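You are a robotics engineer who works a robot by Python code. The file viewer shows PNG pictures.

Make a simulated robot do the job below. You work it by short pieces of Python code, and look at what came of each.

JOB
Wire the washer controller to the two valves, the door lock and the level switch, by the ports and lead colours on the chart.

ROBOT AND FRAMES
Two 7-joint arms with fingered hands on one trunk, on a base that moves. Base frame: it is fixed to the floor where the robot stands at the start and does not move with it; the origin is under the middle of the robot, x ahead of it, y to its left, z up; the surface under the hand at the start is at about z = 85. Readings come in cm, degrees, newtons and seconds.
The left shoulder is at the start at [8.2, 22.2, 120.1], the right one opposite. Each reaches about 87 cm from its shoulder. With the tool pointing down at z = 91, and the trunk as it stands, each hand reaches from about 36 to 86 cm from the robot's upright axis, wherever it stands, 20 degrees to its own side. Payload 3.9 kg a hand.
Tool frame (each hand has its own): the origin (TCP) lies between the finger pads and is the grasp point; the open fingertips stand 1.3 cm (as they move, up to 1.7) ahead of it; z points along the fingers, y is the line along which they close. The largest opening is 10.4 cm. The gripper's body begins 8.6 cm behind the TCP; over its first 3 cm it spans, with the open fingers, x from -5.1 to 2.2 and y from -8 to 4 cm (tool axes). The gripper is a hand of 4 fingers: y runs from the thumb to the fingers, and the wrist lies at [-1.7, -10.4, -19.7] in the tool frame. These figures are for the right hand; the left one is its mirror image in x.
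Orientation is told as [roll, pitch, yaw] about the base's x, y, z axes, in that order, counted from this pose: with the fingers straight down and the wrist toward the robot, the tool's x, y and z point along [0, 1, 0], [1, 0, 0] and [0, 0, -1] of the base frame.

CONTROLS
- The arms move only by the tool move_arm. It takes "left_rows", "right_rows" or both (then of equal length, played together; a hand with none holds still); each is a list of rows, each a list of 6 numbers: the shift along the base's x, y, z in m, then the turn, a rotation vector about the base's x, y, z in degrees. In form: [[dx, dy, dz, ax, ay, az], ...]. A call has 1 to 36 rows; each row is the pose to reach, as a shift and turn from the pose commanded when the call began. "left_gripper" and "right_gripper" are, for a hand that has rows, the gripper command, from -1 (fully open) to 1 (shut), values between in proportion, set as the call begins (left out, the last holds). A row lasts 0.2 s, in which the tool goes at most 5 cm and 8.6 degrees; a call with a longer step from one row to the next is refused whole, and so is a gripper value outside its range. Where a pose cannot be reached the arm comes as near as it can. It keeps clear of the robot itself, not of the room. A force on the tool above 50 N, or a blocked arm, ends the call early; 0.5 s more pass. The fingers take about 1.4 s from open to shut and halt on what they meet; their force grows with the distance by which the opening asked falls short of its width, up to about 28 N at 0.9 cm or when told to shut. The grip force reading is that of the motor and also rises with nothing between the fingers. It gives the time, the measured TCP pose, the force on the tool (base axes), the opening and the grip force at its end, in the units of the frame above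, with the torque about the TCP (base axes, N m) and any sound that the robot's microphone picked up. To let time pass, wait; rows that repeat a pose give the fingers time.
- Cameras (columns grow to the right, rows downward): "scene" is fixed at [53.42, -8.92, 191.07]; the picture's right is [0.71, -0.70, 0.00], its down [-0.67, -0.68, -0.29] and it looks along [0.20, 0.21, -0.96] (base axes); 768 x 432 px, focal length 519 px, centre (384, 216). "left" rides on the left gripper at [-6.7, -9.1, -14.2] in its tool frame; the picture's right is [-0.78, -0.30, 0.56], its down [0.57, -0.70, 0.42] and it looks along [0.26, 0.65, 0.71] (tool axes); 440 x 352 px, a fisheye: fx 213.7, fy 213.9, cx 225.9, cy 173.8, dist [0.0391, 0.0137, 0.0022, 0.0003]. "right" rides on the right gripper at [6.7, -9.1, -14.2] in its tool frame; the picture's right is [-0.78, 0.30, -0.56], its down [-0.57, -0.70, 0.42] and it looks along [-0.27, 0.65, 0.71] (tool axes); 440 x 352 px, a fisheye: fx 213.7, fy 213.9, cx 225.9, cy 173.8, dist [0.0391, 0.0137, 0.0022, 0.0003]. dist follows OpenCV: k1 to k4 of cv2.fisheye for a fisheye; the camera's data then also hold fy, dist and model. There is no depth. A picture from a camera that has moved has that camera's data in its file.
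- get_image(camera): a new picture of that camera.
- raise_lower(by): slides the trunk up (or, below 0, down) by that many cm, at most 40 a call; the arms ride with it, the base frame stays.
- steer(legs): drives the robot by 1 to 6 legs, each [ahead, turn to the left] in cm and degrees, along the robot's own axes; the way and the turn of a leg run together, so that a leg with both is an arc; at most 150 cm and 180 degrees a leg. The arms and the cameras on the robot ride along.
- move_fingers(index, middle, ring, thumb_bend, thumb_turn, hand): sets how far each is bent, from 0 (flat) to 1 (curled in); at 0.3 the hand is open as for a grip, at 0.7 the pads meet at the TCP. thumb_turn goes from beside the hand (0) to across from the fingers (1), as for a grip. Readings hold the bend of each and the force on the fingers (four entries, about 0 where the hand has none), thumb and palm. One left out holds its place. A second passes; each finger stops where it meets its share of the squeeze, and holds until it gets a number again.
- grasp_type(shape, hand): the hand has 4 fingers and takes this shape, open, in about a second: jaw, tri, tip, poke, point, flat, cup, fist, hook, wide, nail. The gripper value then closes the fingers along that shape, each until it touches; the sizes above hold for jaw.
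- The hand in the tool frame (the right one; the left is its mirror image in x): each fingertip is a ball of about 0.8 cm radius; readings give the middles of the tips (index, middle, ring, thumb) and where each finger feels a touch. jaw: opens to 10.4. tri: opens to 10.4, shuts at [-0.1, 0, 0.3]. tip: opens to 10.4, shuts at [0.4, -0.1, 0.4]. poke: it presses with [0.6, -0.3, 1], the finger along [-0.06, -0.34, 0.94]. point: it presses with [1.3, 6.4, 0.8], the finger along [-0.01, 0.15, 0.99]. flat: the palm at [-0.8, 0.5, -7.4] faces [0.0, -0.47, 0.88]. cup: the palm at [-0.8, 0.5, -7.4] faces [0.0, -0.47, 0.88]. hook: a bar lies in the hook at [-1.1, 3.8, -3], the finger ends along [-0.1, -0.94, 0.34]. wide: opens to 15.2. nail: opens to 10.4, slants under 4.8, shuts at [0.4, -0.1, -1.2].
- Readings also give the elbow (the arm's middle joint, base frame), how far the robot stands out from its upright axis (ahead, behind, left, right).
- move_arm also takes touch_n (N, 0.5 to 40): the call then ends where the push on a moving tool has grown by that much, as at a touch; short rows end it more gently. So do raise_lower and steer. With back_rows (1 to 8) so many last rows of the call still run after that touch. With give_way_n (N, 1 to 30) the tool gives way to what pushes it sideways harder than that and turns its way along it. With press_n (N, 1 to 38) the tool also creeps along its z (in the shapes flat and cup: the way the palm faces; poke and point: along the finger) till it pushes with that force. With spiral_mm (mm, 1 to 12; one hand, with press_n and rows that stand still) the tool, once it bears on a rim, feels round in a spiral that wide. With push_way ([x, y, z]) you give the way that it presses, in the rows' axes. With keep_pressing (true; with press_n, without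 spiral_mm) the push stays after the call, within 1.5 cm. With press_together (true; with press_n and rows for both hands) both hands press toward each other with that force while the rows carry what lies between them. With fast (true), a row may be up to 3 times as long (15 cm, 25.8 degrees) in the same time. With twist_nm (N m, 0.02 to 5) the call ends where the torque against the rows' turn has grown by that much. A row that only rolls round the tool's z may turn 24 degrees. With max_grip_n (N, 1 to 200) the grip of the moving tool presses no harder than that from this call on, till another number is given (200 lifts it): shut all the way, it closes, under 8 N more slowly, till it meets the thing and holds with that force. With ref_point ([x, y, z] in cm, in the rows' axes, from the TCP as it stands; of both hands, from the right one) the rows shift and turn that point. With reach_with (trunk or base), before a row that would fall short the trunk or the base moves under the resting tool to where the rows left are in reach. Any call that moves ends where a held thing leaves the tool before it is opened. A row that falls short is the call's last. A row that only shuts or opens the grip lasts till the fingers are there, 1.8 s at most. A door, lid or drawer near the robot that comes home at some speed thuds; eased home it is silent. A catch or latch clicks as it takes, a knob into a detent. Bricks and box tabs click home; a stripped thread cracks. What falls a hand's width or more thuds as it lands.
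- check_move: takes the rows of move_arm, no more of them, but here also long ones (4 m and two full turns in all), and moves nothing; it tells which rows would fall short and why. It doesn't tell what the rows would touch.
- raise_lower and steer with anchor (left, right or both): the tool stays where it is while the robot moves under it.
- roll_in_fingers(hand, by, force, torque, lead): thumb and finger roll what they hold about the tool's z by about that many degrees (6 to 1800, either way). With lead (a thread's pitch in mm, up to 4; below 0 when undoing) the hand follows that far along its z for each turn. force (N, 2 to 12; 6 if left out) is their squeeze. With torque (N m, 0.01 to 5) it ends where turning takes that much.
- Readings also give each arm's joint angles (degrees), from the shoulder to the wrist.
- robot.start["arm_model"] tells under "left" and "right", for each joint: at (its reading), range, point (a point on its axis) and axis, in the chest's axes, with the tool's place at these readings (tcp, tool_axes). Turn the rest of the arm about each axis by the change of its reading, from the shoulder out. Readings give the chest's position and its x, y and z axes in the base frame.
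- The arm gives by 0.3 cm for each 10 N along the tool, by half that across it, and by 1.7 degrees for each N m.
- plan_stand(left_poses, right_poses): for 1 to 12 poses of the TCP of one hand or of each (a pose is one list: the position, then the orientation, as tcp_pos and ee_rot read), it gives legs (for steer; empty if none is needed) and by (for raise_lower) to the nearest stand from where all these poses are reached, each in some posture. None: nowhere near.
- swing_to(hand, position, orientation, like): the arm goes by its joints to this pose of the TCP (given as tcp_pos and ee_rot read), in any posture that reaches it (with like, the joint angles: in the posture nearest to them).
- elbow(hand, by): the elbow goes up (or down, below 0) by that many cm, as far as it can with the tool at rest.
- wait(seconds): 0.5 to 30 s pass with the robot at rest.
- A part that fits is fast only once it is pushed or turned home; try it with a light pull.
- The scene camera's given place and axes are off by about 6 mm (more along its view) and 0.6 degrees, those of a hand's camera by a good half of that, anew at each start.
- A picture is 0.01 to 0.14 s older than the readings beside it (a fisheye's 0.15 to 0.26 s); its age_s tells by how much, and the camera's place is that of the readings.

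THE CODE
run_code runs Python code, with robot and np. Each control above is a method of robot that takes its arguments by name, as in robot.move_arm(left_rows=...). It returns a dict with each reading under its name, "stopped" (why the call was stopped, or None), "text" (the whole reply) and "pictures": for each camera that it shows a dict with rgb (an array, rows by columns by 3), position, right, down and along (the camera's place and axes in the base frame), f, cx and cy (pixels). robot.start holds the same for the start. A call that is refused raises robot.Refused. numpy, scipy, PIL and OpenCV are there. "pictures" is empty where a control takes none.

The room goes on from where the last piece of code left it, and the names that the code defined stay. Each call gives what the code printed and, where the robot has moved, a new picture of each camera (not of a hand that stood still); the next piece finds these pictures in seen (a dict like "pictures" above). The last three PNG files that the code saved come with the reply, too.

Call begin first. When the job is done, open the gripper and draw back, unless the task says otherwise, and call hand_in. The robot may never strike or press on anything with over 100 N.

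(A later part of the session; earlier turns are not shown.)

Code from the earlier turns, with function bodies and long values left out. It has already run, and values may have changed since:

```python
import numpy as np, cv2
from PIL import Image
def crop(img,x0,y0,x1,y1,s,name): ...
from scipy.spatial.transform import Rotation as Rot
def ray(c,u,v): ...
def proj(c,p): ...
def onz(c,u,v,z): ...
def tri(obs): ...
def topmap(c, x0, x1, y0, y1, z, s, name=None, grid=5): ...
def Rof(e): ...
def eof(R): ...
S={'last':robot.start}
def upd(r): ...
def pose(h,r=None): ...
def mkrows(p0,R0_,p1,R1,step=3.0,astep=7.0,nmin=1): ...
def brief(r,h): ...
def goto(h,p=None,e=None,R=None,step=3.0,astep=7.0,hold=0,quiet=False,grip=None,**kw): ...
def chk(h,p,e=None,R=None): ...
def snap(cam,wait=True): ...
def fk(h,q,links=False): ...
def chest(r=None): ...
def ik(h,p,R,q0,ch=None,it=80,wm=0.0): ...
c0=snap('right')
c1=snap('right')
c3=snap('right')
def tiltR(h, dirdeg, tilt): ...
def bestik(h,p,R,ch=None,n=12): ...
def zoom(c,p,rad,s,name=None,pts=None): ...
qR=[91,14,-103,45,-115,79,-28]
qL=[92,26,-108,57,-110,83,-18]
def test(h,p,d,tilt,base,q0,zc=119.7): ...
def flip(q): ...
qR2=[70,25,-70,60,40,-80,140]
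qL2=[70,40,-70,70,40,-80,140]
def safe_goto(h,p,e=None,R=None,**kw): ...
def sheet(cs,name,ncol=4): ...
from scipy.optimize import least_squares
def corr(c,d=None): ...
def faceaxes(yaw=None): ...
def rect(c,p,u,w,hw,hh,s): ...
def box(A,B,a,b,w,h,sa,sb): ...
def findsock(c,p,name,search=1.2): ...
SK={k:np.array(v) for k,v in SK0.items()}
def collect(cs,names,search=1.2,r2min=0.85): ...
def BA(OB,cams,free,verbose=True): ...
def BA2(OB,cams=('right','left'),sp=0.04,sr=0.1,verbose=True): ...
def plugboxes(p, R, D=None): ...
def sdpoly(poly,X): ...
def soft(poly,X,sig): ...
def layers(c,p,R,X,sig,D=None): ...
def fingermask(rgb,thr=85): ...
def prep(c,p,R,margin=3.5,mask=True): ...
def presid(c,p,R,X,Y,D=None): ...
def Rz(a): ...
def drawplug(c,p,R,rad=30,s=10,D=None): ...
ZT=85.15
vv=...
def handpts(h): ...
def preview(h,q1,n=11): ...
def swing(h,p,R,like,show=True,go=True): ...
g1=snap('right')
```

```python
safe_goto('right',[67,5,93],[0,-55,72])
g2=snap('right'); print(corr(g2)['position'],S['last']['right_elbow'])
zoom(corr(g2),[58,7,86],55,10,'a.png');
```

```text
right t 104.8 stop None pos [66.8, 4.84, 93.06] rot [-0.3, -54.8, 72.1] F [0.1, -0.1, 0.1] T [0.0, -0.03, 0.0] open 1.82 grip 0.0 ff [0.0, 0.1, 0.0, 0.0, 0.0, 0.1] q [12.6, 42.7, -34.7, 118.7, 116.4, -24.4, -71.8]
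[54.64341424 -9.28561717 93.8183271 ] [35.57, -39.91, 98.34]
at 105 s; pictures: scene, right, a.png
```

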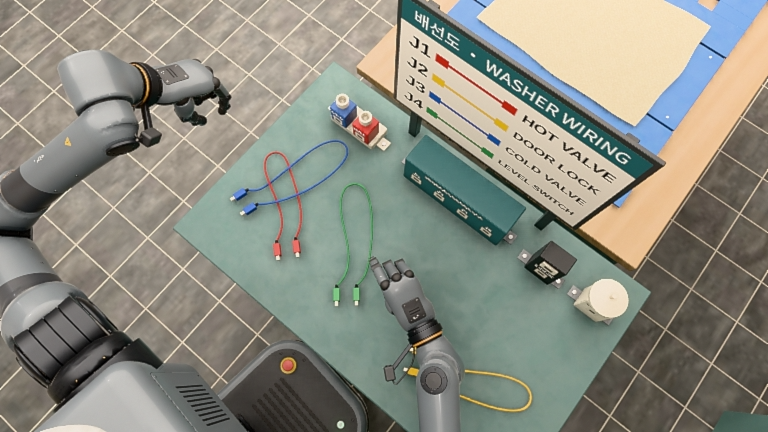

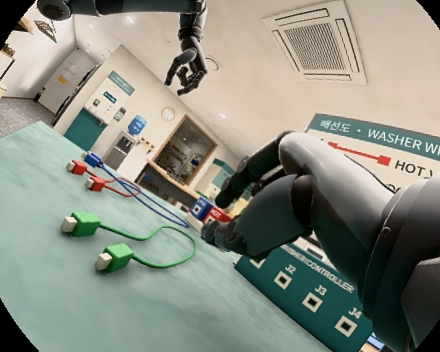

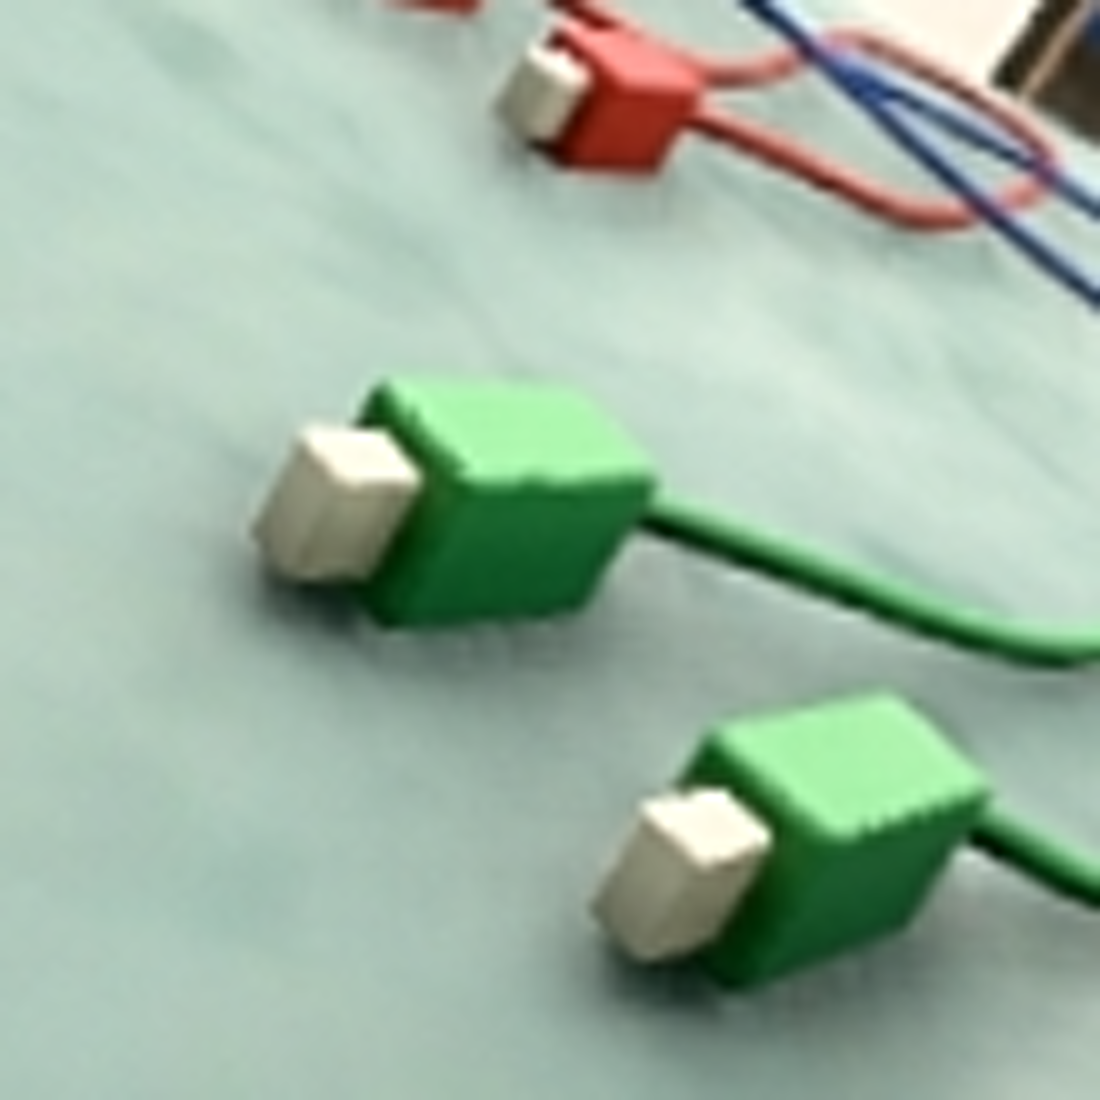

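```python
views=[corr(c) for c in [g1,g2,c1,c3,c0]]
a=onz(views[1],84,222,86); b=onz(views[1],118,257,86); print(a,b)
x=np.r_[a[0],a[1],228,b[0],b[1],228,85.9,2.57,1.3,1.4,.9,.6,1.0,np.zeros(2*len(views)),61.31,-11.73,121.1,57.89,-13.8,120.6]
def un(x): 
    y=x[-6:]
    return [(np.array([x[0],x[1],x[6]]),Rz(x[2])),(np.array([x[3],x[4],x[6]]),Rz(x[5])),(np.array([y[0],y[1],x[6]]),Rz(y[2])),(np.array([y[3],y[4],x[6]]),Rz(y[5]))],dict(zip(['L','W','H','tl','tw','th'],x[7:13]))
pairs=[(0,0),(0,1),(1,0),(1,1),(2,0),(3,1),(4,1),(2,2),(2,3),(3,2),(3,3),(4,2),(4,3)]
pairs.remove((2,0)); pairs.append((2,1))
for it in range(3):
    pl,DIM=un(x)
    data=[(i,j,*prep(vv(x,i),*pl[j],mask=False,margin=3)) for i,j in pairs]
    def f(x):
        pl,D=un(x); return np.concatenate([presid(vv(x,i),*pl[j],X,Y,D) for i,j,X,Y in data]+[x[13:-6]*60])
    o=least_squares(f,x,x_scale=np.r_[[.1,.1,2]*2,[.1]*7,[.5]*(2*len(views)),[.1,.1,2]*2],loss='soft_l1',f_scale=15,max_nfev=20); x=o.x
print(np.round(x,2),o.cost)
pl,DIM=un(x)
ims=[drawplug(vv(x,i),*pl[j],30,7) for i,j in pairs[:8]]
Image.fromarray(np.vstack([np.hstack(ims[:4]),np.hstack(ims[4:])])).save('a.png')
```

```text
[57.41834964  7.70910491 86.        ] [60.38486963  4.77761342 86.        ]
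[ 57.25   7.56 227.6   60.14   4.88 227.4   85.95   2.52   1.23   1.53
   0.91   0.6    0.97   0.93   1.51   0.9    1.82  -1.6    0.12  -0.47
  -0.07  -0.54   0.26  61.39 -11.78 121.15  57.97 -13.85 120.64] 3429531.504932476
at 105 s; pictures: a.png
```

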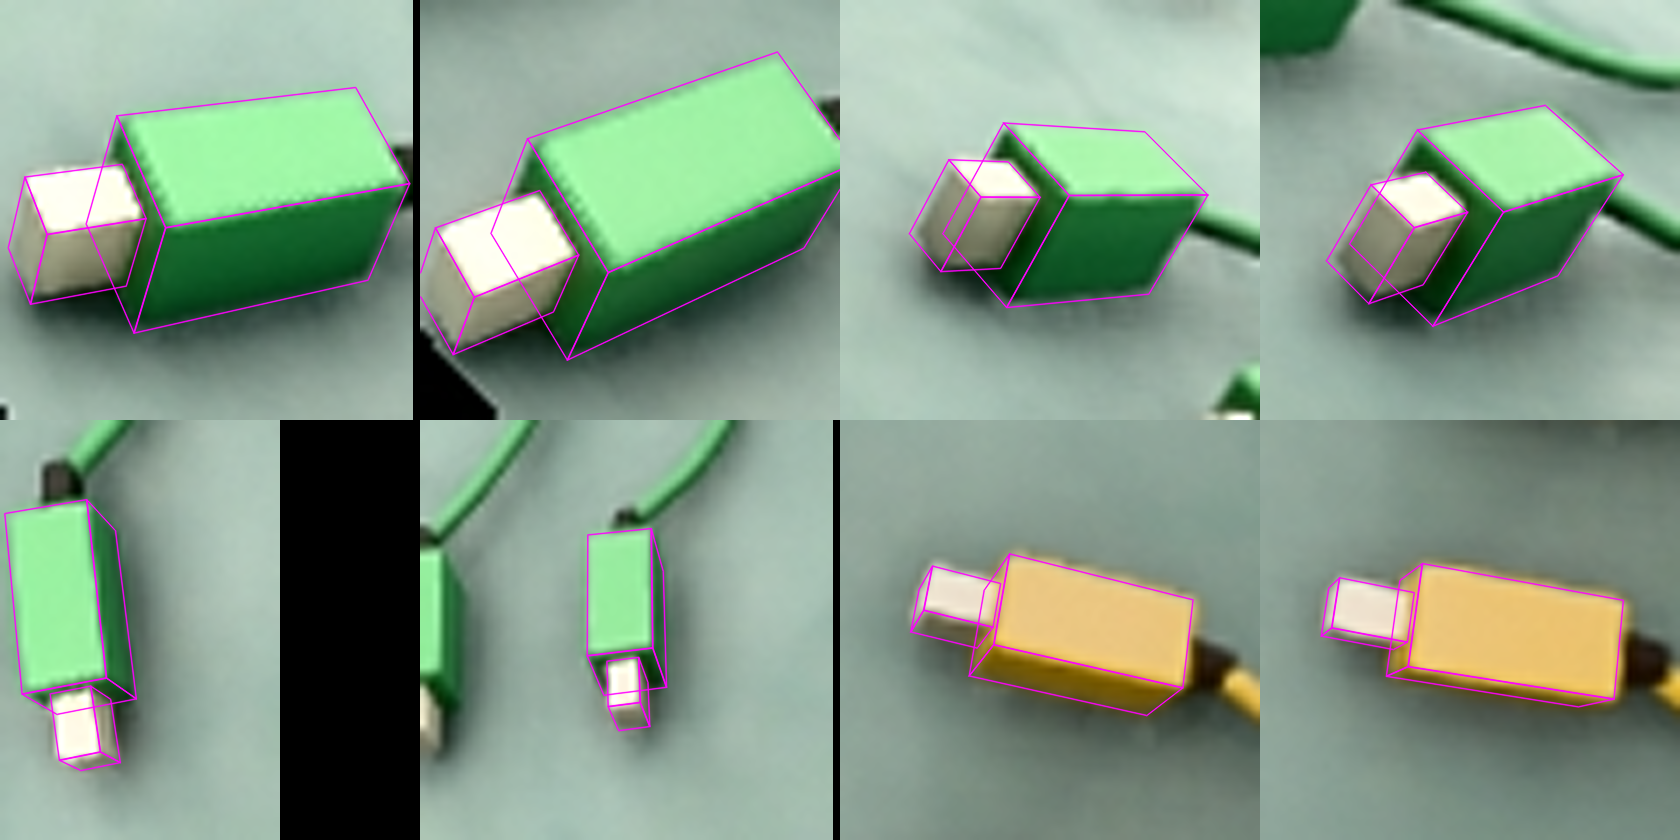

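```python
DIM=dict(L=2.56,W=1.58,H=1.23,tl=0.9,tw=0.98,th=0.6)
def Rx(a): return Rot.from_euler('x',a,degrees=True).as_matrix()
def Ry(a): return Rot.from_euler('y',a,degrees=True).as_matrix()
def fine(h,p,R,tol=0.06,atol=0.35,n=4,quiet=False,**kw):
    r=goto(h,p,R=R,quiet=True,**kw)
    for i in range(n):
        if r['stopped']: break
        p0,Rc=pose(h); e=np.linalg.norm(p0-p); a=np.degrees(np.linalg.norm(Rot.from_matrix(R@Rc.T).as_rotvec()))
        if e<tol and a<atol: break
        if e>1.5 or a>5: print('far off',e,a); break
        r=goto(h,p,R=R,quiet=True,**kw)
    if not quiet: brief(r,h); print('   err',np.round(pose(h)[0]-p,2))
    return r
def tips(h): return np.array(S['last'][h+'_fingertips'])
def fit_table(cs,p,d,edge,show=None,free=False):
    # plug lying on the table: x, y, direction (and with free also z, pitch, roll)
    z=ZT+(DIM['W'] if edge else DIM['H'])/2
    x=np.array([p[0],p[1],d,z,0,90. if edge else 0.]); x00=x.copy()
    def un(x): return np.array([x[0],x[1],x[3]]),Rz(x[2])@Ry(x[4])@Rx(x[5])
    w=np.array([0,0,0,300,8,3.]) if free else np.array([0,0,0,3000,200,200.])
    for it in range(3):
        data=[(c,*prep(c,*un(x),margin=5 if it==0 else 3.5)) for c in cs]
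        o=least_squares(lambda x:np.concatenate([presid(c,*un(x),X,Y) for c,X,Y in data]+[(x-x00)*w]),x,x_scale=[.1,.1,2,.1,2,2],loss='soft_l1',f_scale=15,max_nfev=20); x=o.x
    if show: Image.fromarray(np.hstack([drawplug(c,*un(x),30,8) for c in cs])).save(show)
    print('plug',np.round(x,2),'rms',round(np.sqrt((o.fun**2).mean()),1))
    return x
goto('right',[66,2,102],[0,-40,65],quiet=True)
upd(robot.grasp_type(shape='poke',hand='right')); print(tips('right'))
safe_goto('right',[62,-12,95],[0,0,31])
y1=snap('right')
YA=fit_table([corr(y1)],[61.39,-11.78],121,True,'a.png')
```

```text
[[ 0.61 -0.62  0.11]
 [-1.04 -0.3  -4.08]
 [-2.96 -0.65 -4.81]
 [ 1.78  0.35 -3.26]]
NOT OK [62, -12, 95] [0, 0, 31] right hand would fall short: row 5, 6, 7, 8 (row 5: joint 3, 4, 5 at its end (1 is at the shoulder); short by 0.7 cm and 2.0 degrees; another posture of the arm reaches the last pose; with reach_with the robot looks for a place from which the rows are in reach)
right fingertips at the last pose, as now bent (base frame): [[61.1, -11.8, 94.9], [62.3, -13.1, 99.1], [62.9, -14.9, 99.8], [61.3, -10.3, 98.3]]
code18:47: RuntimeWarning: Mean of empty slice.
  wb,fb,wt,ft=layers(c,p,R,X,SIG[c['cam']],D); bg=1-wb-wt; Xc=(X-X.mean(0))/20
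numpy/_core/_methods.py:136: RuntimeWarning: invalid value encountered in divide
  ret = um.true_divide(
Traceback (most recent call last):
  File "code24", line 32, in <module>
    YA=fit_table([corr(y1)],[61.39,-11.78],121,True,'a.png')
  File "code24", line 25, in fit_table
    if show: Image.fromarray(np.hstack([drawplug(c,*un(x),30,8) for c in cs])).save(show)
                                        ~~~~~~~~^^^^^^^^^^^^^^^
  File "code18", line 54, in drawplug
    im,x0,y0=zoom(c,p+R[:,0]*0.4,rad,s)
             ~~~~^^^^^^^^^^^^^^^^^^^^^^
  File "code9", line 9, in zoom
    im=cv2.resize(c['rgb'][y0:y1,x0:x1],None,fx=s,fy=s,interpolation=cv2.INTER_CUBIC)
cv2.error: OpenCV(4.12.0) /io/opencv/modules/imgproc/src/resize.cpp:4208: error: (-215:Assertion failed) !ssize.empty() in function 'resize'
at 109 s; pictures: scene, right
```

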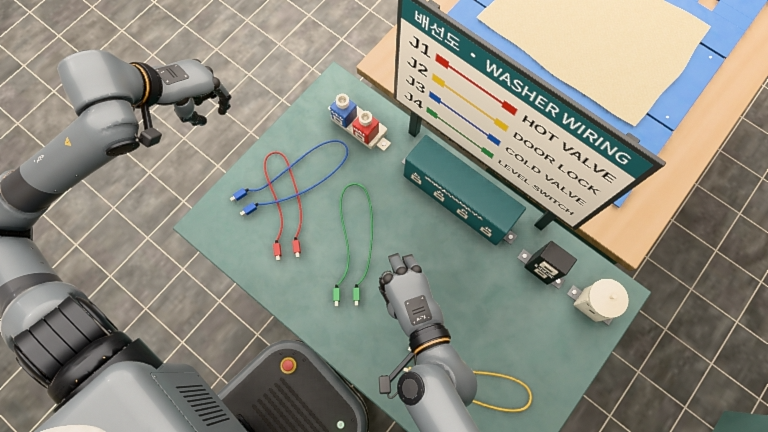

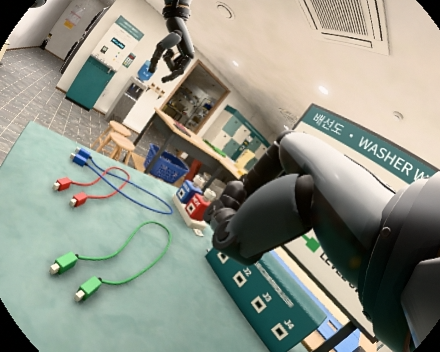

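```python
print(S['last']['right_joint angles'])
for zc in [119.7,127]:
    for e in [[0,0,31],[0,0,60],[0,0,90]]:
        q,er,m,pts=ik('right',[62,-12,88],Rof(e),[20,60,-40,120,80,-60,0],(np.array([20,0,zc]),np.eye(3)),wm=0.15); print(zc,e,round(er,1),round(m),np.round(q),np.round(pts[3]))
swing('right',[64,-12,100],Rof([0,0,40]),[20,60,-40,120,80,-60,0],go=False)
```

```text
[84.3, 78.4, -92.1, 137.0, 144.3, 11.5, -54.3]
119.7 [0, 0, 31] 0.0 2 [  8.  60. -42. 142.  26. -65.  38.] [ 33. -46. 104.]
119.7 [0, 0, 60] 0.0 6 [ 13.  66. -36. 138.  57. -56.   2.] [ 34. -48. 107.]
119.7 [0, 0, 90] 0.0 15 [ 24.  66. -38. 129.  87. -63. -36.] [ 38. -47. 109.]
127 [0, 0, 31] 0.0 12 [  4.  56. -48. 132.  16. -56.  37.] [ 31. -45. 109.]
127 [0, 0, 60] 0.0 14 [ 11.  62. -45. 130.  49. -49.  -1.] [ 34. -47. 112.]
127 [0, 0, 90] 0.0 22 [ 21.  61. -45. 122.  80. -58. -42.] [ 38. -46. 113.]
ik 2.13 0 [ 23.  69. -27. 144.  58. -71.  31.]
0.0 tcp [ 66.   2. 102.] minz 101.0 max n 71.0 cam [ 54. -10. 107.] elbow [ 45. -45. 127.]
0.1 tcp [ 63.   4. 102.] minz 101.0 max n 69.0 cam [ 53. -10. 108.] elbow [ 45. -45. 125.]
0.2 tcp [ 61.   4. 102.] minz 101.0 max n 66.0 cam [ 52. -10. 109.] elbow [ 45. -46. 123.]
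0.3 tcp [ 59.   4. 101.] minz 100.0 max n 65.0 cam [ 51. -10. 109.] elbow [ 45. -46. 122.]
0.4 tcp [ 58.   3. 101.] minz 100.0 max n 64.0 cam [ 51. -11. 110.] elbow [ 45. -46. 120.]
0.5 tcp [ 58.   2. 100.] minz 99.0 max n 64.0 cam [ 51. -11. 111.] elbow [ 44. -47. 118.]
0.6 tcp [ 58.   0. 100.] minz 98.0 max n 64.0 cam [ 51. -11. 112.] elbow [ 43. -47. 117.]
0.7 tcp [60. -2. 99.] minz 98.0 max n 65.0 cam [ 52. -12. 112.] elbow [ 42. -47. 115.]
0.8 tcp [61. -5. 99.] minz 98.0 max n 67.0 cam [ 52. -12. 113.] elbow [ 41. -47. 113.]
0.9 tcp [63. -9. 99.] minz 98.0 max n 68.0 cam [ 53. -12. 113.] elbow [ 39. -48. 112.]
1.0 tcp [ 65. -13. 100.] minz 98.0 max n 69.0 cam [ 54. -13. 114.] elbow [ 38. -48. 111.]
at 109 s; pictures: none, as the robot has not moved
```

```python
for zc in [131,136]:
    base=(20,0,0); print(zc)
    for k in ['J2','J3','J4','lock','level']:
        print(' R',k,test('right',SK[k]-[1.8,0.2,0],6.8,30,base,qR,zc),'|',test('right',SK[k]-[1.8,0.2,0],6.8,30,base,qR2,zc))
    for k in ['cold','hot','J1','J2','J3']:
        print(' L',k,test('left',SK[k]-[1.8,0.2,0],6.8,30,base,qL,zc),'|',test('left',SK[k]-[1.8,0.2,0],6.8,30,base,qL2,zc))
    print(' pick yel R',test('right',[60,-12,86],121,30,base,[30,60,-40,100,90,-45,0],zc))
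    print(' pick grn R',test('right',[60,6,86],228,30,base,[60,60,-70,60,120,-90,-100],zc))
    for n,p,d in [('grn',[59,7,86],228),('red',[57,23,86],235),('blu',[57,37,86],175)]:
        print(' pick L',n,test('left',p,d,30,base,[30,60,-40,100,90,-45,0],zc))
```

```text
131
 R J2 e0.3 m1 [76, -22, -93, 3, -131, 74, -31] el[49, -4, 122] | e0.0 m5 [62, -18, -81, 24, 23, -84, 163] el[49, -7, 117]
 R J3 e0.0 m22 [81, -1, -107, 35, -118, 76, -20] el[55, -12, 125] | e0.0 m13 [45, -10, -51, 41, -14, -88, 152] el[47, -12, 112]
 R J4 e0.0 m33 [83, 10, -110, 47, -119, 74, -16] el[57, -17, 126] | e0.0 m18 [37, -5, -42, 52, -24, -87, 144] el[46, -16, 109]
 R lock e0.0 m37 [81, 30, -110, 62, -125, 68, -17] el[57, -27, 128] | e0.0 m31 [28, 8, -33, 65, -24, -81, 133] el[44, -23, 107]
 R level e0.0 m34 [77, 44, -108, 64, -130, 59, -23] el[55, -34, 129] | e0.0 m41 [26, 21, -30, 68, -15, -74, 129] el[43, -30, 108]
 L cold e0.0 m34 [76, 53, -108, 78, -130, 70, -10] el[53, 38, 130] | e0.0 m31 [14, 17, -20, 81, -25, -84, 130] el[37, 29, 105]
 L hot e0.0 m37 [79, 45, -110, 75, -126, 74, -7] el[55, 34, 130] | e0.0 m29 [17, 10, -21, 77, -31, -86, 132] el[38, 25, 104]
 L J1 e0.0 m35 [82, 20, -110, 56, -116, 80, -7] el[58, 22, 127] | e0.0 m18 [29, -5, -29, 59, -35, -92, 144] el[43, 17, 107]
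 L J2 e0.0 m32 [81, 9, -109, 43, -114, 81, -11] el[57, 17, 126] | e0.0 m14 [38, -9, -35, 47, -27, -94, 151] el[46, 14, 110]
 L J3 e0.0 m16 [78, -7, -104, 20, -117, 82, -19] el[53, 10, 123] | e0.0 m10 [53, -13, -53, 30, -4, -92, 162] el[49, 10, 114]
 pick yel R e0.0 m24 [7, 64, -50, 120, 63, -28, 19] el[32, -47, 117]
 pick grn R e0.0 m22 [63, 1, -76, 47, 107, -93, -75] el[53, -15, 118]
 pick L grn e0.0 m26 [13, 57, -53, 118, 68, -35, 10] el[34, 45, 114]
 pick L red e0.0 m27 [-9, 71, -28, 117, 98, -36, -19] el[27, 49, 120]
 pick L blu e0.0 m26 [26, 66, -48, 79, 114, -89, -79] el[39, 47, 120]
136
 R J2 e8.8 m0 [62, -14, -60, 22, -164, 81, -27] el[50, -8, 123] | e8.8 m0 [64, -23, -143, 6, 85, -71, 164] el[47, -6, 120]
 R J3 e0.0 m9 [71, -13, -103, 11, -127, 70, -27] el[51, -8, 125] | e0.0 m10 [52, -13, -68, 25, 4, -79, 161] el[48, -10, 119]
 R J4 e0.0 m26 [75, 3, -109, 34, -122, 70, -19] el[55, -15, 127] | e0.0 m17 [40, -6, -47, 40, -19, -80, 151] el[46, -15, 115]
 R lock e0.0 m36 [75, 23, -111, 51, -126, 64, -17] el[57, -25, 130] | e0.0 m29 [29, 6, -34, 55, -26, -74, 139] el[44, -22, 112]
 R level e0.0 m34 [72, 37, -110, 53, -130, 55, -22] el[55, -31, 130] | e0.0 m39 [27, 17, -30, 57, -19, -66, 133] el[43, -28, 112]
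 L cold e0.0 m33 [71, 47, -110, 70, -131, 66, -8] el[54, 36, 132] | e0.0 m37 [14, 14, -19, 71, -29, -76, 134] el[37, 28, 109]
 L hot e0.0 m36 [74, 38, -111, 66, -128, 70, -6] el[55, 32, 131] | e0.0 m31 [17, 8, -21, 68, -33, -79, 137] el[39, 25, 109]
 L J1 e0.0 m37 [75, 14, -110, 46, -119, 76, -8] el[57, 20, 128] | e0.0 m18 [31, -5, -32, 49, -32, -86, 150] el[44, 17, 112]
 L J2 e0.0 m24 [74, 1, -107, 29, -119, 77, -14] el[55, 14, 126] | e0.0 m13 [42, -9, -43, 35, -19, -87, 159] el[47, 13, 116]
 L J3 e5.0 m0 [69, -17, -56, 2, -164, 76, -25] el[51, 6, 126] | e2.6 m0 [72, -15, -132, 25, 82, -76, 172] el[51, 8, 123]
 pick yel R e0.0 m33 [7, 58, -52, 111, 65, -25, 12] el[32, -45, 119]
 pick grn R e0.9 m7 [60, -16, -65, 16, 92, -95, -90] el[49, -8, 122]
 pick L grn e0.0 m35 [12, 52, -55, 109, 70, -33, 3] el[35, 43, 117]
 pick L red e0.0 m36 [-7, 63, -31, 108, 96, -37, -25] el[27, 47, 121]
 pick L blu e0.0 m26 [27, 58, -50, 69, 110, -89, -84] el[40, 45, 122]
at 109 s; pictures: none, as the robot has not moved
```

```python
r=upd(robot.raise_lower(by=10)); brief(r,'right'); print(r['chest position'])
swing('right',[64,-12,98],Rof([0,0,40]),[10,60,-45,125,40,-55,20])
safe_goto('right',[62,-12,93],[0,0,31])
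y1=snap('right')
YA=fit_table([corr(y1)],[61.39,-11.78],121,True,'a.png')
```

```text
right t 110.7 stop None pos [66.35, 2.04, 112.06] rot [-0.2, -40.0, 65.3] F [0.1, 0.3, -1.0] T [-0.02, 0.02, 0.0] open 0.0 grip 0.1 ff [0.1, 0.0, 0.0, 0.1, 0.0, 0.0] q [83.7, 78.3, -91.8, 136.9, 144.1, 11.5, -54.5]
[19.91, -0.04, 129.76]
ik 0.0 6 [ 12.  61. -40. 138.  37. -61.  26.]
0.0 tcp [ 66.   2. 112.] minz 111.0 max n 71.0 cam [ 54. -10. 117.] elbow [ 45. -45. 137.]
0.1 tcp [ 64.   3. 111.] minz 110.0 max n 69.0 cam [ 53. -10. 116.] elbow [ 46. -45. 134.]
0.2 tcp [ 61.   4. 109.] minz 108.0 max n 67.0 cam [ 52. -10. 116.] elbow [ 46. -46. 132.]
0.3 tcp [ 59.   4. 108.] minz 107.0 max n 65.0 cam [ 52. -10. 115.] elbow [ 45. -46. 130.]
0.4 tcp [ 58.   3. 106.] minz 105.0 max n 64.0 cam [ 51. -11. 115.] elbow [ 45. -46. 127.]
0.5 tcp [ 58.   2. 104.] minz 103.0 max n 64.0 cam [ 51. -11. 115.] elbow [ 44. -46. 125.]
0.6 tcp [ 59.   1. 103.] minz 102.0 max n 64.0 cam [ 51. -11. 114.] elbow [ 43. -46. 123.]
0.7 tcp [ 60.  -1. 101.] minz 100.0 max n 65.0 cam [ 51. -11. 114.] elbow [ 41. -46. 120.]
0.8 tcp [ 61.  -4. 100.] minz 99.0 max n 67.0 cam [ 51. -11. 113.] elbow [ 39. -46. 118.]
0.9 tcp [63. -8. 99.] minz 98.0 max n 68.0 cam [ 52. -12. 113.] elbow [ 37. -46. 117.]
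1.0 tcp [ 64. -12.  98.] minz 97.0 max n 68.0 cam [ 53. -13. 112.] elbow [ 34. -46. 115.]
right t 113.6 stop None pos [63.95, -12.06, 98.07] rot [0.1, 0.0, 39.7] F [1.0, 0.2, -1.1] T [0.01, 0.03, 0.03] open 0.0 grip 0.1 ff [0.0, 0.0, 0.0, 0.1, 0.0, 0.0] q [11.7, 60.9, -39.1, 137.8, 37.2, -61.0, 26.0]
right t 114.5 stop None pos [62.0, -12.03, 92.9] rot [-0.2, 0.0, 31.4] F [-1.1, 0.4, 0.3] T [-0.05, 0.02, 0.0] open 0.0 grip 0.0 ff [0.1, 0.1, 0.0, 0.0, 0.0, 0.0] q [3.9, 55.3, -44.3, 135.0, 19.2, -60.0, 34.5]
plug [ 61.38 -11.79 121.27  85.94   0.    89.94] rms 11.2
at 115 s; pictures: scene, right, left, a.png
```

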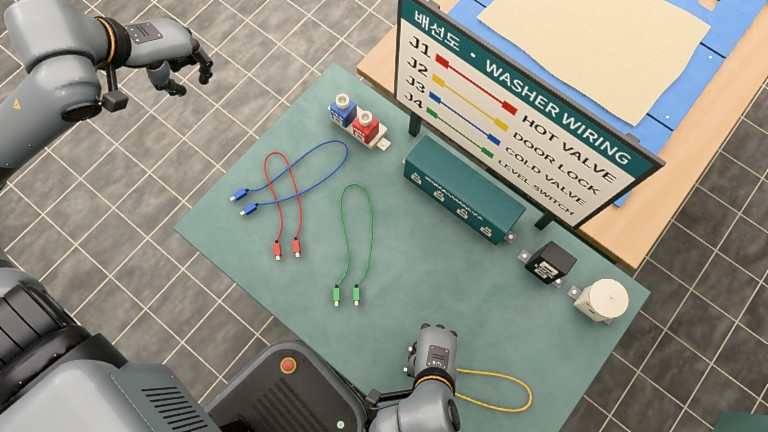

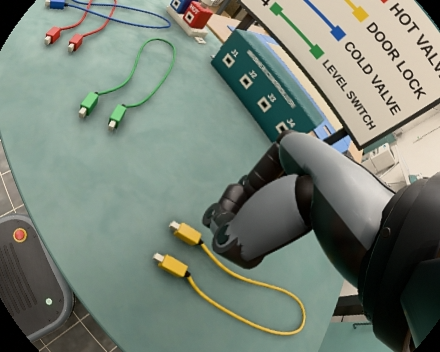

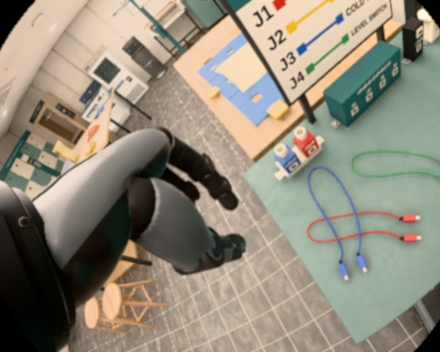

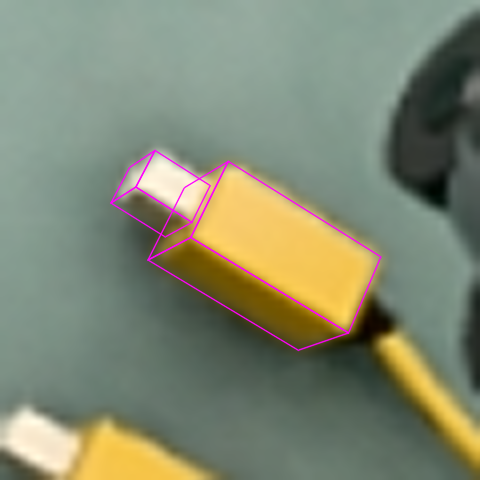

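```python
def dvec(a): return np.array([np.cos(np.radians(a)),np.sin(np.radians(a)),0])
def rowsrel(pts): return [list(np.r_[np.array(p)/100,0,0,0]) for p in pts]
def roll_touch(h,X,side,R):
    s=dvec(X[2]+90*side); tip=tips(h)[0]
    ball=np.array([X[0],X[1],ZT+DIM['W']+0.8])+0.2*s
    p=ball-R@tip
    goto(h,p+[0,0,2.0],R=R,quiet=True)
    fine(h,p+[0,0,0.6],R,tol=0.1,quiet=True)
    r=upd(robot.move_arm(**{h+'_rows':rowsrel([[0,0,-0.06*i] for i in range(1,17)])},touch_n=1.5)); brief(r,h)
    print('dz to expected',np.round(pose(h)[0]-p,2),tips(h)[0])
    return s
s=roll_touch('right',YA,-1,Rof([0,0,31]))
y2=snap('right'); brief(S['last'],'right')
zoom(corr(y2),[YA[0],YA[1],86],45,10,'a.png');
```

```text
right t 123.3 stop stopped in row 16 (right hand): the force on the tool changed by as much as was asked; the commanded pose now lies on the row's line, as far along as the tool got pos [62.91, -11.57, 87.33] rot [-0.1, -0.3, 31.0] F [-0.3, -0.7, 0.2] T [0.02, -0.01, 0.01] open 0.0 grip 0.2 ff [0.3, 0.0, 0.0, 0.1, 0.0, 0.0] q [2.9, 50.2, -48.0, 125.4, 13.7, -53.4, 33.6]
dz to expected [-0.09 -0.01 -0.03] [ 0.63 -1.11 -0.2 ]
right t 123.9 stop None pos [62.91, -11.57, 87.35] rot [-0.1, -0.3, 31.0] F [-0.3, -0.7, 1.5] T [0.03, 0.03, -0.04] open 0.0 grip 0.0 ff [1.9, 0.0, 0.0, 0.0, 0.0, 0.0] q [2.9, 50.2, -48.0, 125.4, 13.8, -53.4, 33.5]
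at 124 s; pictures: scene, right, a.png
```

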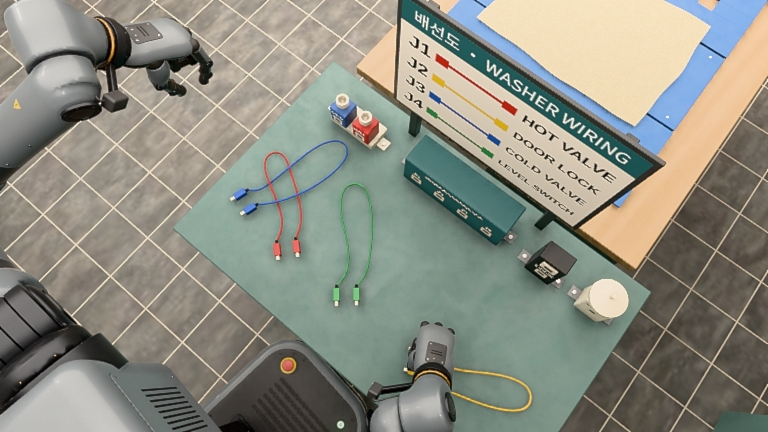

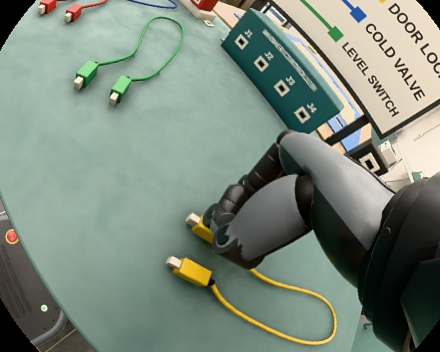

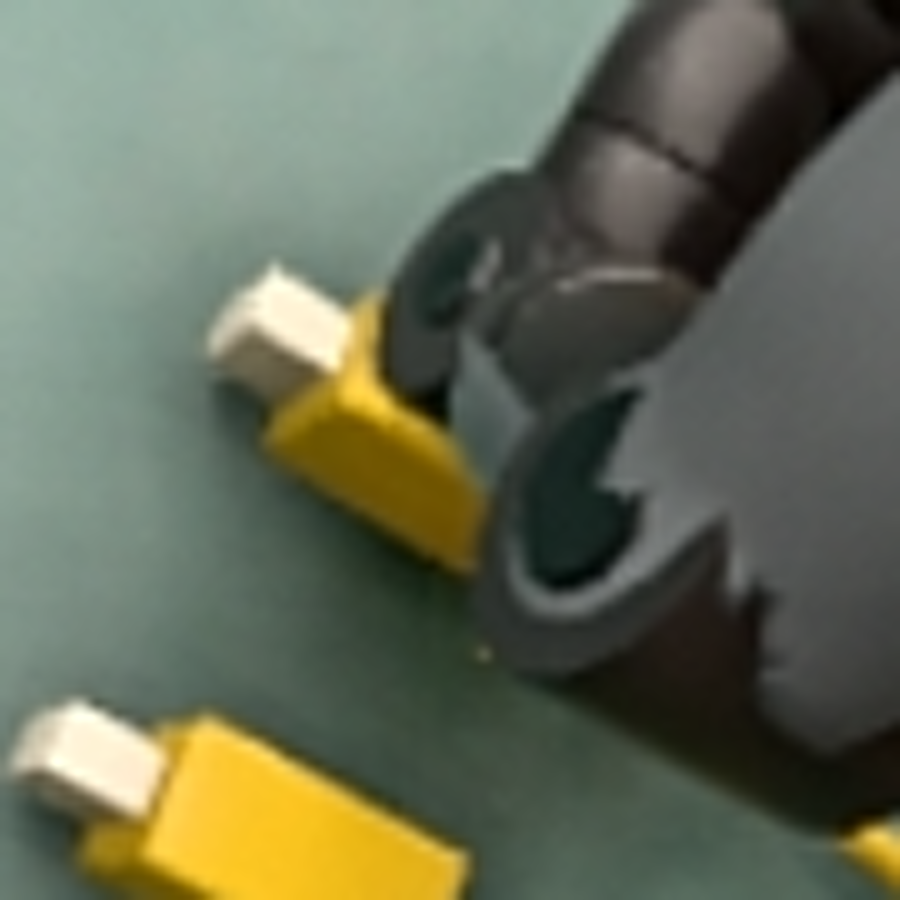

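```python
def roll_drag(h,s,L=2.0):
    xs=np.arange(0.1,L+1e-6,0.1); zs=np.interp(xs,[0,.6,1.2,1.8,2.2],[0,0.06,0,-0.2,-0.35])
    pts=[s*x+[0,0,z] for x,z in zip(xs,zs)]; pts+=[pts[-1]+s*0.1+[0,0,0.4],pts[-1]+s*0.1+[0,0,1.5],pts[-1]+[0,0,3]]
    r=upd(robot.move_arm(**{h+'_rows':rowsrel(pts)})); brief(r,h)
roll_drag('right',s)
safe_goto('right',[64,-12,93],[0,0,31])
y3=snap('right')
zoom(corr(y3),[YA[0],YA[1],86],45,10,'a.png');
```

```text
right t 129.0 stop None pos [64.63, -10.56, 89.98] rot [-0.1, -0.3, 31.0] F [0.3, 0.0, 0.4] T [-0.02, 0.01, -0.01] open 0.0 grip 0.1 ff [0.0, 0.0, 0.1, 0.0, 0.0, 0.0] q [7.1, 49.1, -47.1, 126.6, 17.1, -58.0, 33.4]
right t 129.9 stop None pos [64.0, -12.01, 93.02] rot [-0.3, 0.0, 31.0] F [-0.3, 0.3, 0.2] T [-0.01, -0.02, 0.0] open 0.0 grip 0.0 ff [0.0, 0.1, 0.1, 0.0, 0.0, 0.0] q [6.4, 53.5, -43.5, 132.3, 21.4, -60.7, 33.2]
at 130 s; pictures: scene, right, a.png
```

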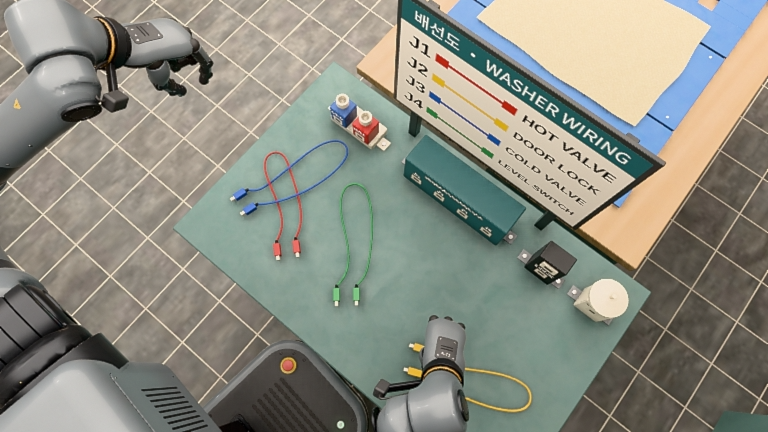

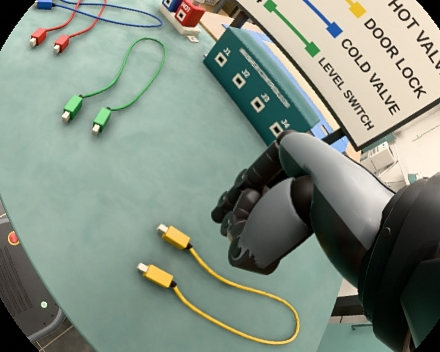

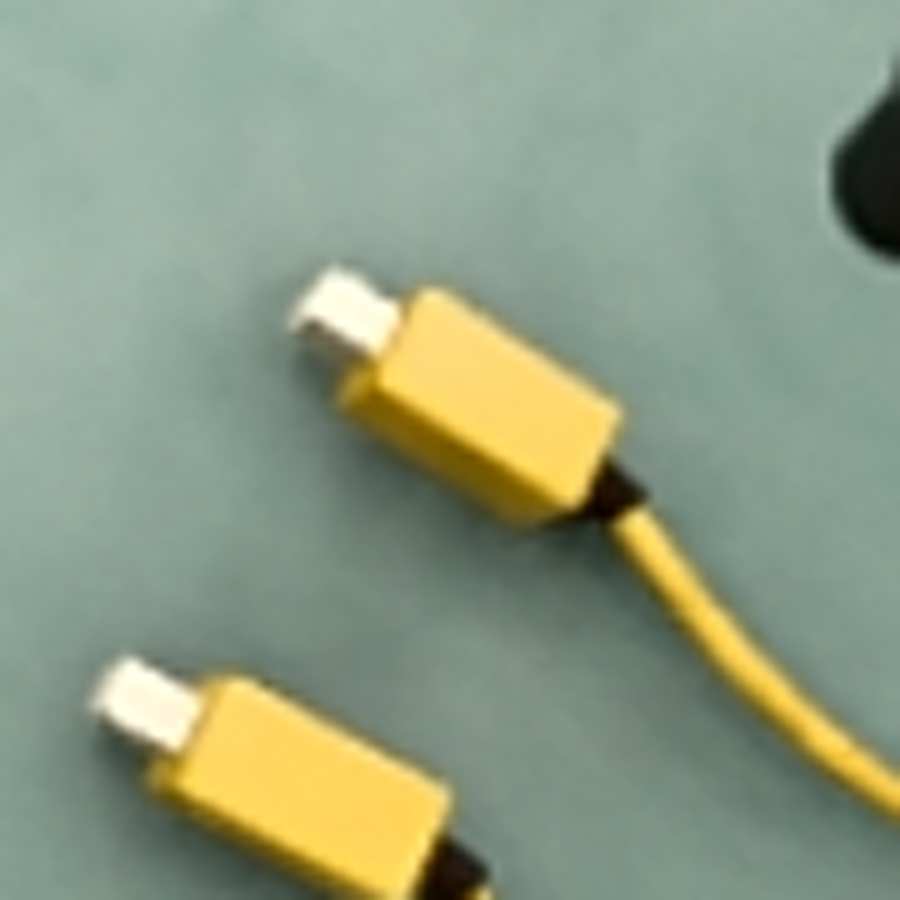

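```python
print(tips('right'),S['last']['right_bend'])
YA2=fit_table([corr(y3)],[61.9,-11.4],121,True,'a.png',free=True)
print((YA2[:2]-YA[:2])@s[:2])
```

```text
[[ 0.69 -0.01  0.32]
 [-1.13 -0.44 -4.59]
 [-2.99 -0.71 -5.36]
 [ 0.7  -0.3  -4.  ]] [0.71, 0.93, 0.95, 1.0, 1.0]
plug [ 61.92 -11.51 119.12  85.91   1.8   85.56] rms 13.0
0.6077306956371503
at 130 s; pictures: a.png
```

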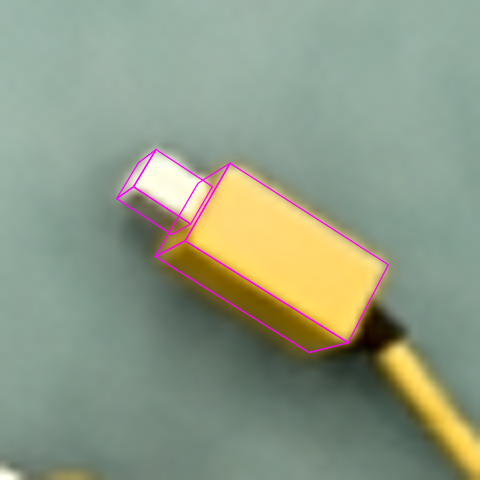

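```python
YA2=fit_table([corr(y3)],YA2,120,True)
s=roll_touch('right',YA2,-1,Rof([0,0,31]))
ims=[]
c=snap('right'); ims.append(zoom(corr(c),[YA2[0],YA2[1],86],30,7)[0]); brief(S['last'],'right'); print(tips('right')[0])
xs=np.arange(0,2.41,0.1); zs=np.interp(xs,[0,.6,1.2,1.8,2.4],[0,0.04,-0.03,-0.22,-0.45])
for k in range(5):
    i0=4*k; pts=[s*(xs[i]-xs[i0])+[0,0,zs[i]-zs[i0]] for i in range(i0+1,i0+5)]
    r=upd(robot.move_arm(right_rows=rowsrel(pts)))
    c=snap('right'); r=S['last']; print(k,r['right_tcp_pos'],r['right_ft_force'],r['right_finger forces'],tips('right')[0])
    ims.append(zoom(corr(c),[YA2[0]+.5,YA2[1]+.3,86],30,7)[0])
Image.fromarray(np.vstack([np.hstack(ims[:3]),np.hstack(ims[3:])])).save('a.png')
```

```text
plug [ 61.85 -11.52 119.26  85.94   0.03  89.54] rms 13.9
right t 137.3 stop stopped in row 16 (right hand): the force on the tool changed by as much as was asked; the commanded pose now lies on the row's line, as far along as the tool got pos [62.25, -11.97, 87.7] rot [0.2, 0.2, 31.1] F [-0.1, -0.2, 1.3] T [0.0, -0.02, 0.02] open 0.0 grip 0.0 ff [1.0, 0.1, 0.0, 0.1, 0.1, 0.0] q [1.7, 51.0, -46.8, 127.1, 14.8, -54.3, 32.9]
dz to expected [-0.14  0.04 -0.15] [ 0.69 -0.01  0.32]
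right t 137.8 stop None pos [62.25, -11.97, 87.7] rot [0.2, 0.2, 31.1] F [0.0, 0.1, 1.6] T [0.03, -0.01, 0.01] open 0.0 grip 0.0 ff [0.9, 0.0, 0.0, 0.0, 0.0, 0.0] q [1.7, 51.0, -46.8, 127.1, 14.8, -54.2, 32.9]
[ 0.69 -0.01  0.32]
0 [62.7, -11.84, 87.76] [1.1, 0.5, 1.6] [1.2, 0.0, 0.0, 0.0, 0.0, 0.0] [ 0.69 -0.01  0.32]
1 [62.92, -11.72, 87.78] [-0.5, 0.6, 0.5] [0.2, 0.0, 0.0, 0.0, 0.1, 0.0] [ 0.69 -0.01  0.32]
2 [63.33, -11.3, 87.75] [-0.5, 0.9, 0.6] [0.0, 0.0, 0.0, 0.0, 0.1, 0.0] [ 0.69 -0.01  0.32]
3 [63.76, -11.09, 87.56] [0.1, 0.5, 0.9] [0.1, 0.0, 0.0, 0.0, 0.0, 0.0] [ 0.69 -0.01  0.32]
4 [64.02, -11.05, 87.47] [0.6, 0.1, -0.6] [0.0, 0.1, 0.0, 0.1, 0.0, 0.0] [ 0.69 -0.01  0.32]
at 146 s; pictures: scene, right, a.png
```

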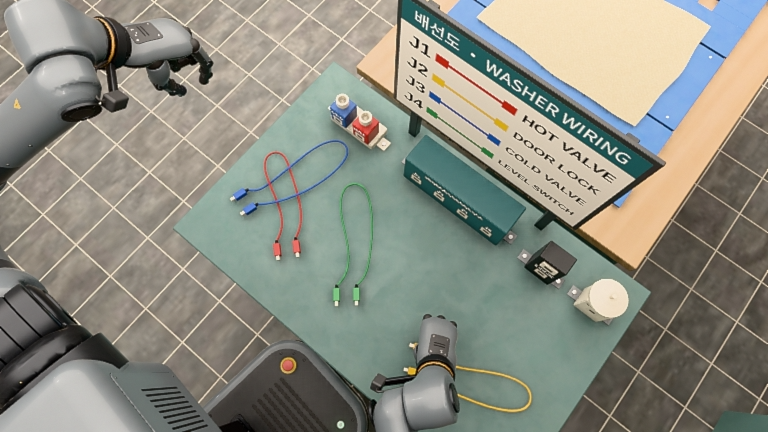

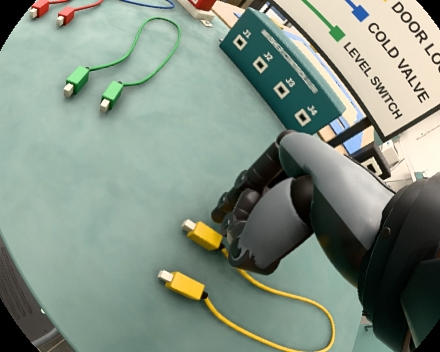

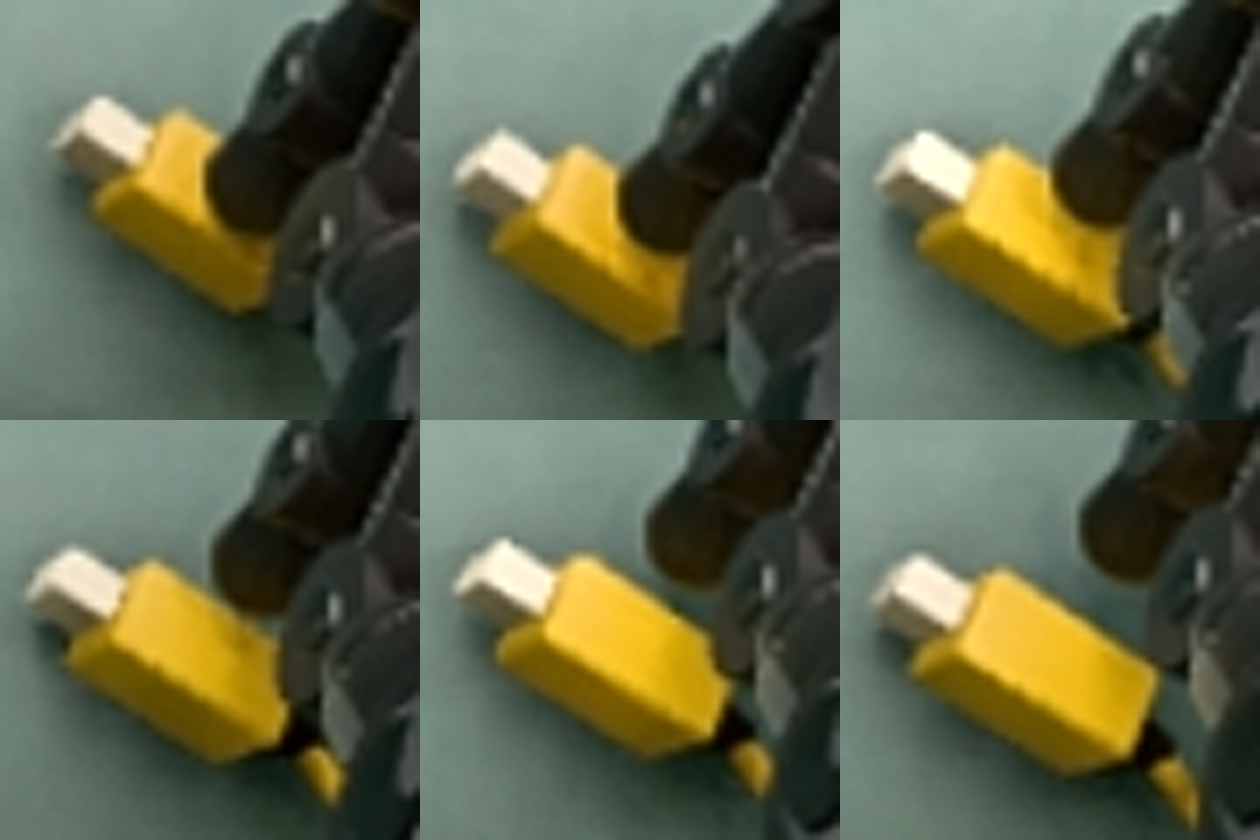

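```python
safe_goto('right',[64,-12,92],[0,0,31],quiet=True)
y4=snap('right')
YA3=fit_table([corr(y4)],YA2+[.2,.1,0,0,0,0],120,True)
X=YA3.copy(); s=dvec(X[2]-90); X[:2]-=0.15*s[:2]
s=roll_touch('right',X,-1,Rof([0,0,31]))
ims=[]
r=upd(robot.move_arm(right_rows=[[0]*6]*5,press_n=4,push_way=[0,0,-1],keep_pressing=True)); brief(r,'right')
c=snap('right',False); ims.append(zoom(corr(c),[X[0]+.5,X[1]+.3,86],30,7)[0])
for k in range(3):
    r=upd(robot.move_arm(right_rows=rowsrel([s*0.08*i for i in range(1,6)]),press_n=4,push_way=[0,0,-1],keep_pressing=True))
    c=snap('right'); r=S['last']; print(k,r['right_tcp_pos'],r['right_ft_force'],r['right_finger forces'],tips('right')[0])
    ims.append(zoom(corr(c),[X[0]+.5,X[1]+.3,86],30,7)[0])
Image.fromarray(np.hstack(ims)).save('a.png')
```

```text
plug [ 61.66 -11.49 119.47  85.94   0.    89.93] rms 11.4
right t 153.4 stop stopped in row 14 (right hand): the force on the tool changed by as much as was asked; the commanded pose now lies on the row's line, as far along as the tool got pos [62.08, -12.11, 87.81] rot [-0.1, 0.1, 31.0] F [1.0, -0.2, 0.3] T [-0.01, 0.0, 0.03] open 0.0 grip 0.1 ff [0.4, 0.1, 0.1, 0.1, 0.0, 0.0] q [0.7, 50.9, -46.5, 127.5, 13.9, -54.3, 32.6]
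dz to expected [ 0.01 -0.06 -0.04] [ 0.69 -0.01  0.32]
right t 154.6 stop None pos [62.12, -12.08, 87.78] rot [0.0, -0.3, 31.0] F [1.6, 0.9, 3.4] T [0.06, 0.0, 0.01] open 0.0 grip 0.2 ff [4.0, 0.0, 0.1, 0.1, 0.0, 0.1] q [0.7, 50.8, -46.4, 127.4, 13.8, -53.9, 32.6]
0 [62.41, -11.99, 87.72] [-1.0, -1.3, 5.2] [4.8, 0.0, 0.0, 0.0, 0.0, 0.0] [ 0.69 -0.14  0.3 ]
1 [62.8, -11.75, 87.61] [-0.3, 0.3, 2.7] [2.4, 0.0, 0.0, 0.1, 0.0, 0.0] [ 0.66 -0.06  0.31]
2 [63.14, -11.4, 87.68] [0.0, 0.4, 4.2] [4.0, 0.0, 0.1, 0.0, 0.0, 0.0] [ 0.67 -0.08  0.32]
at 162 s; pictures: scene, right, a.png
```

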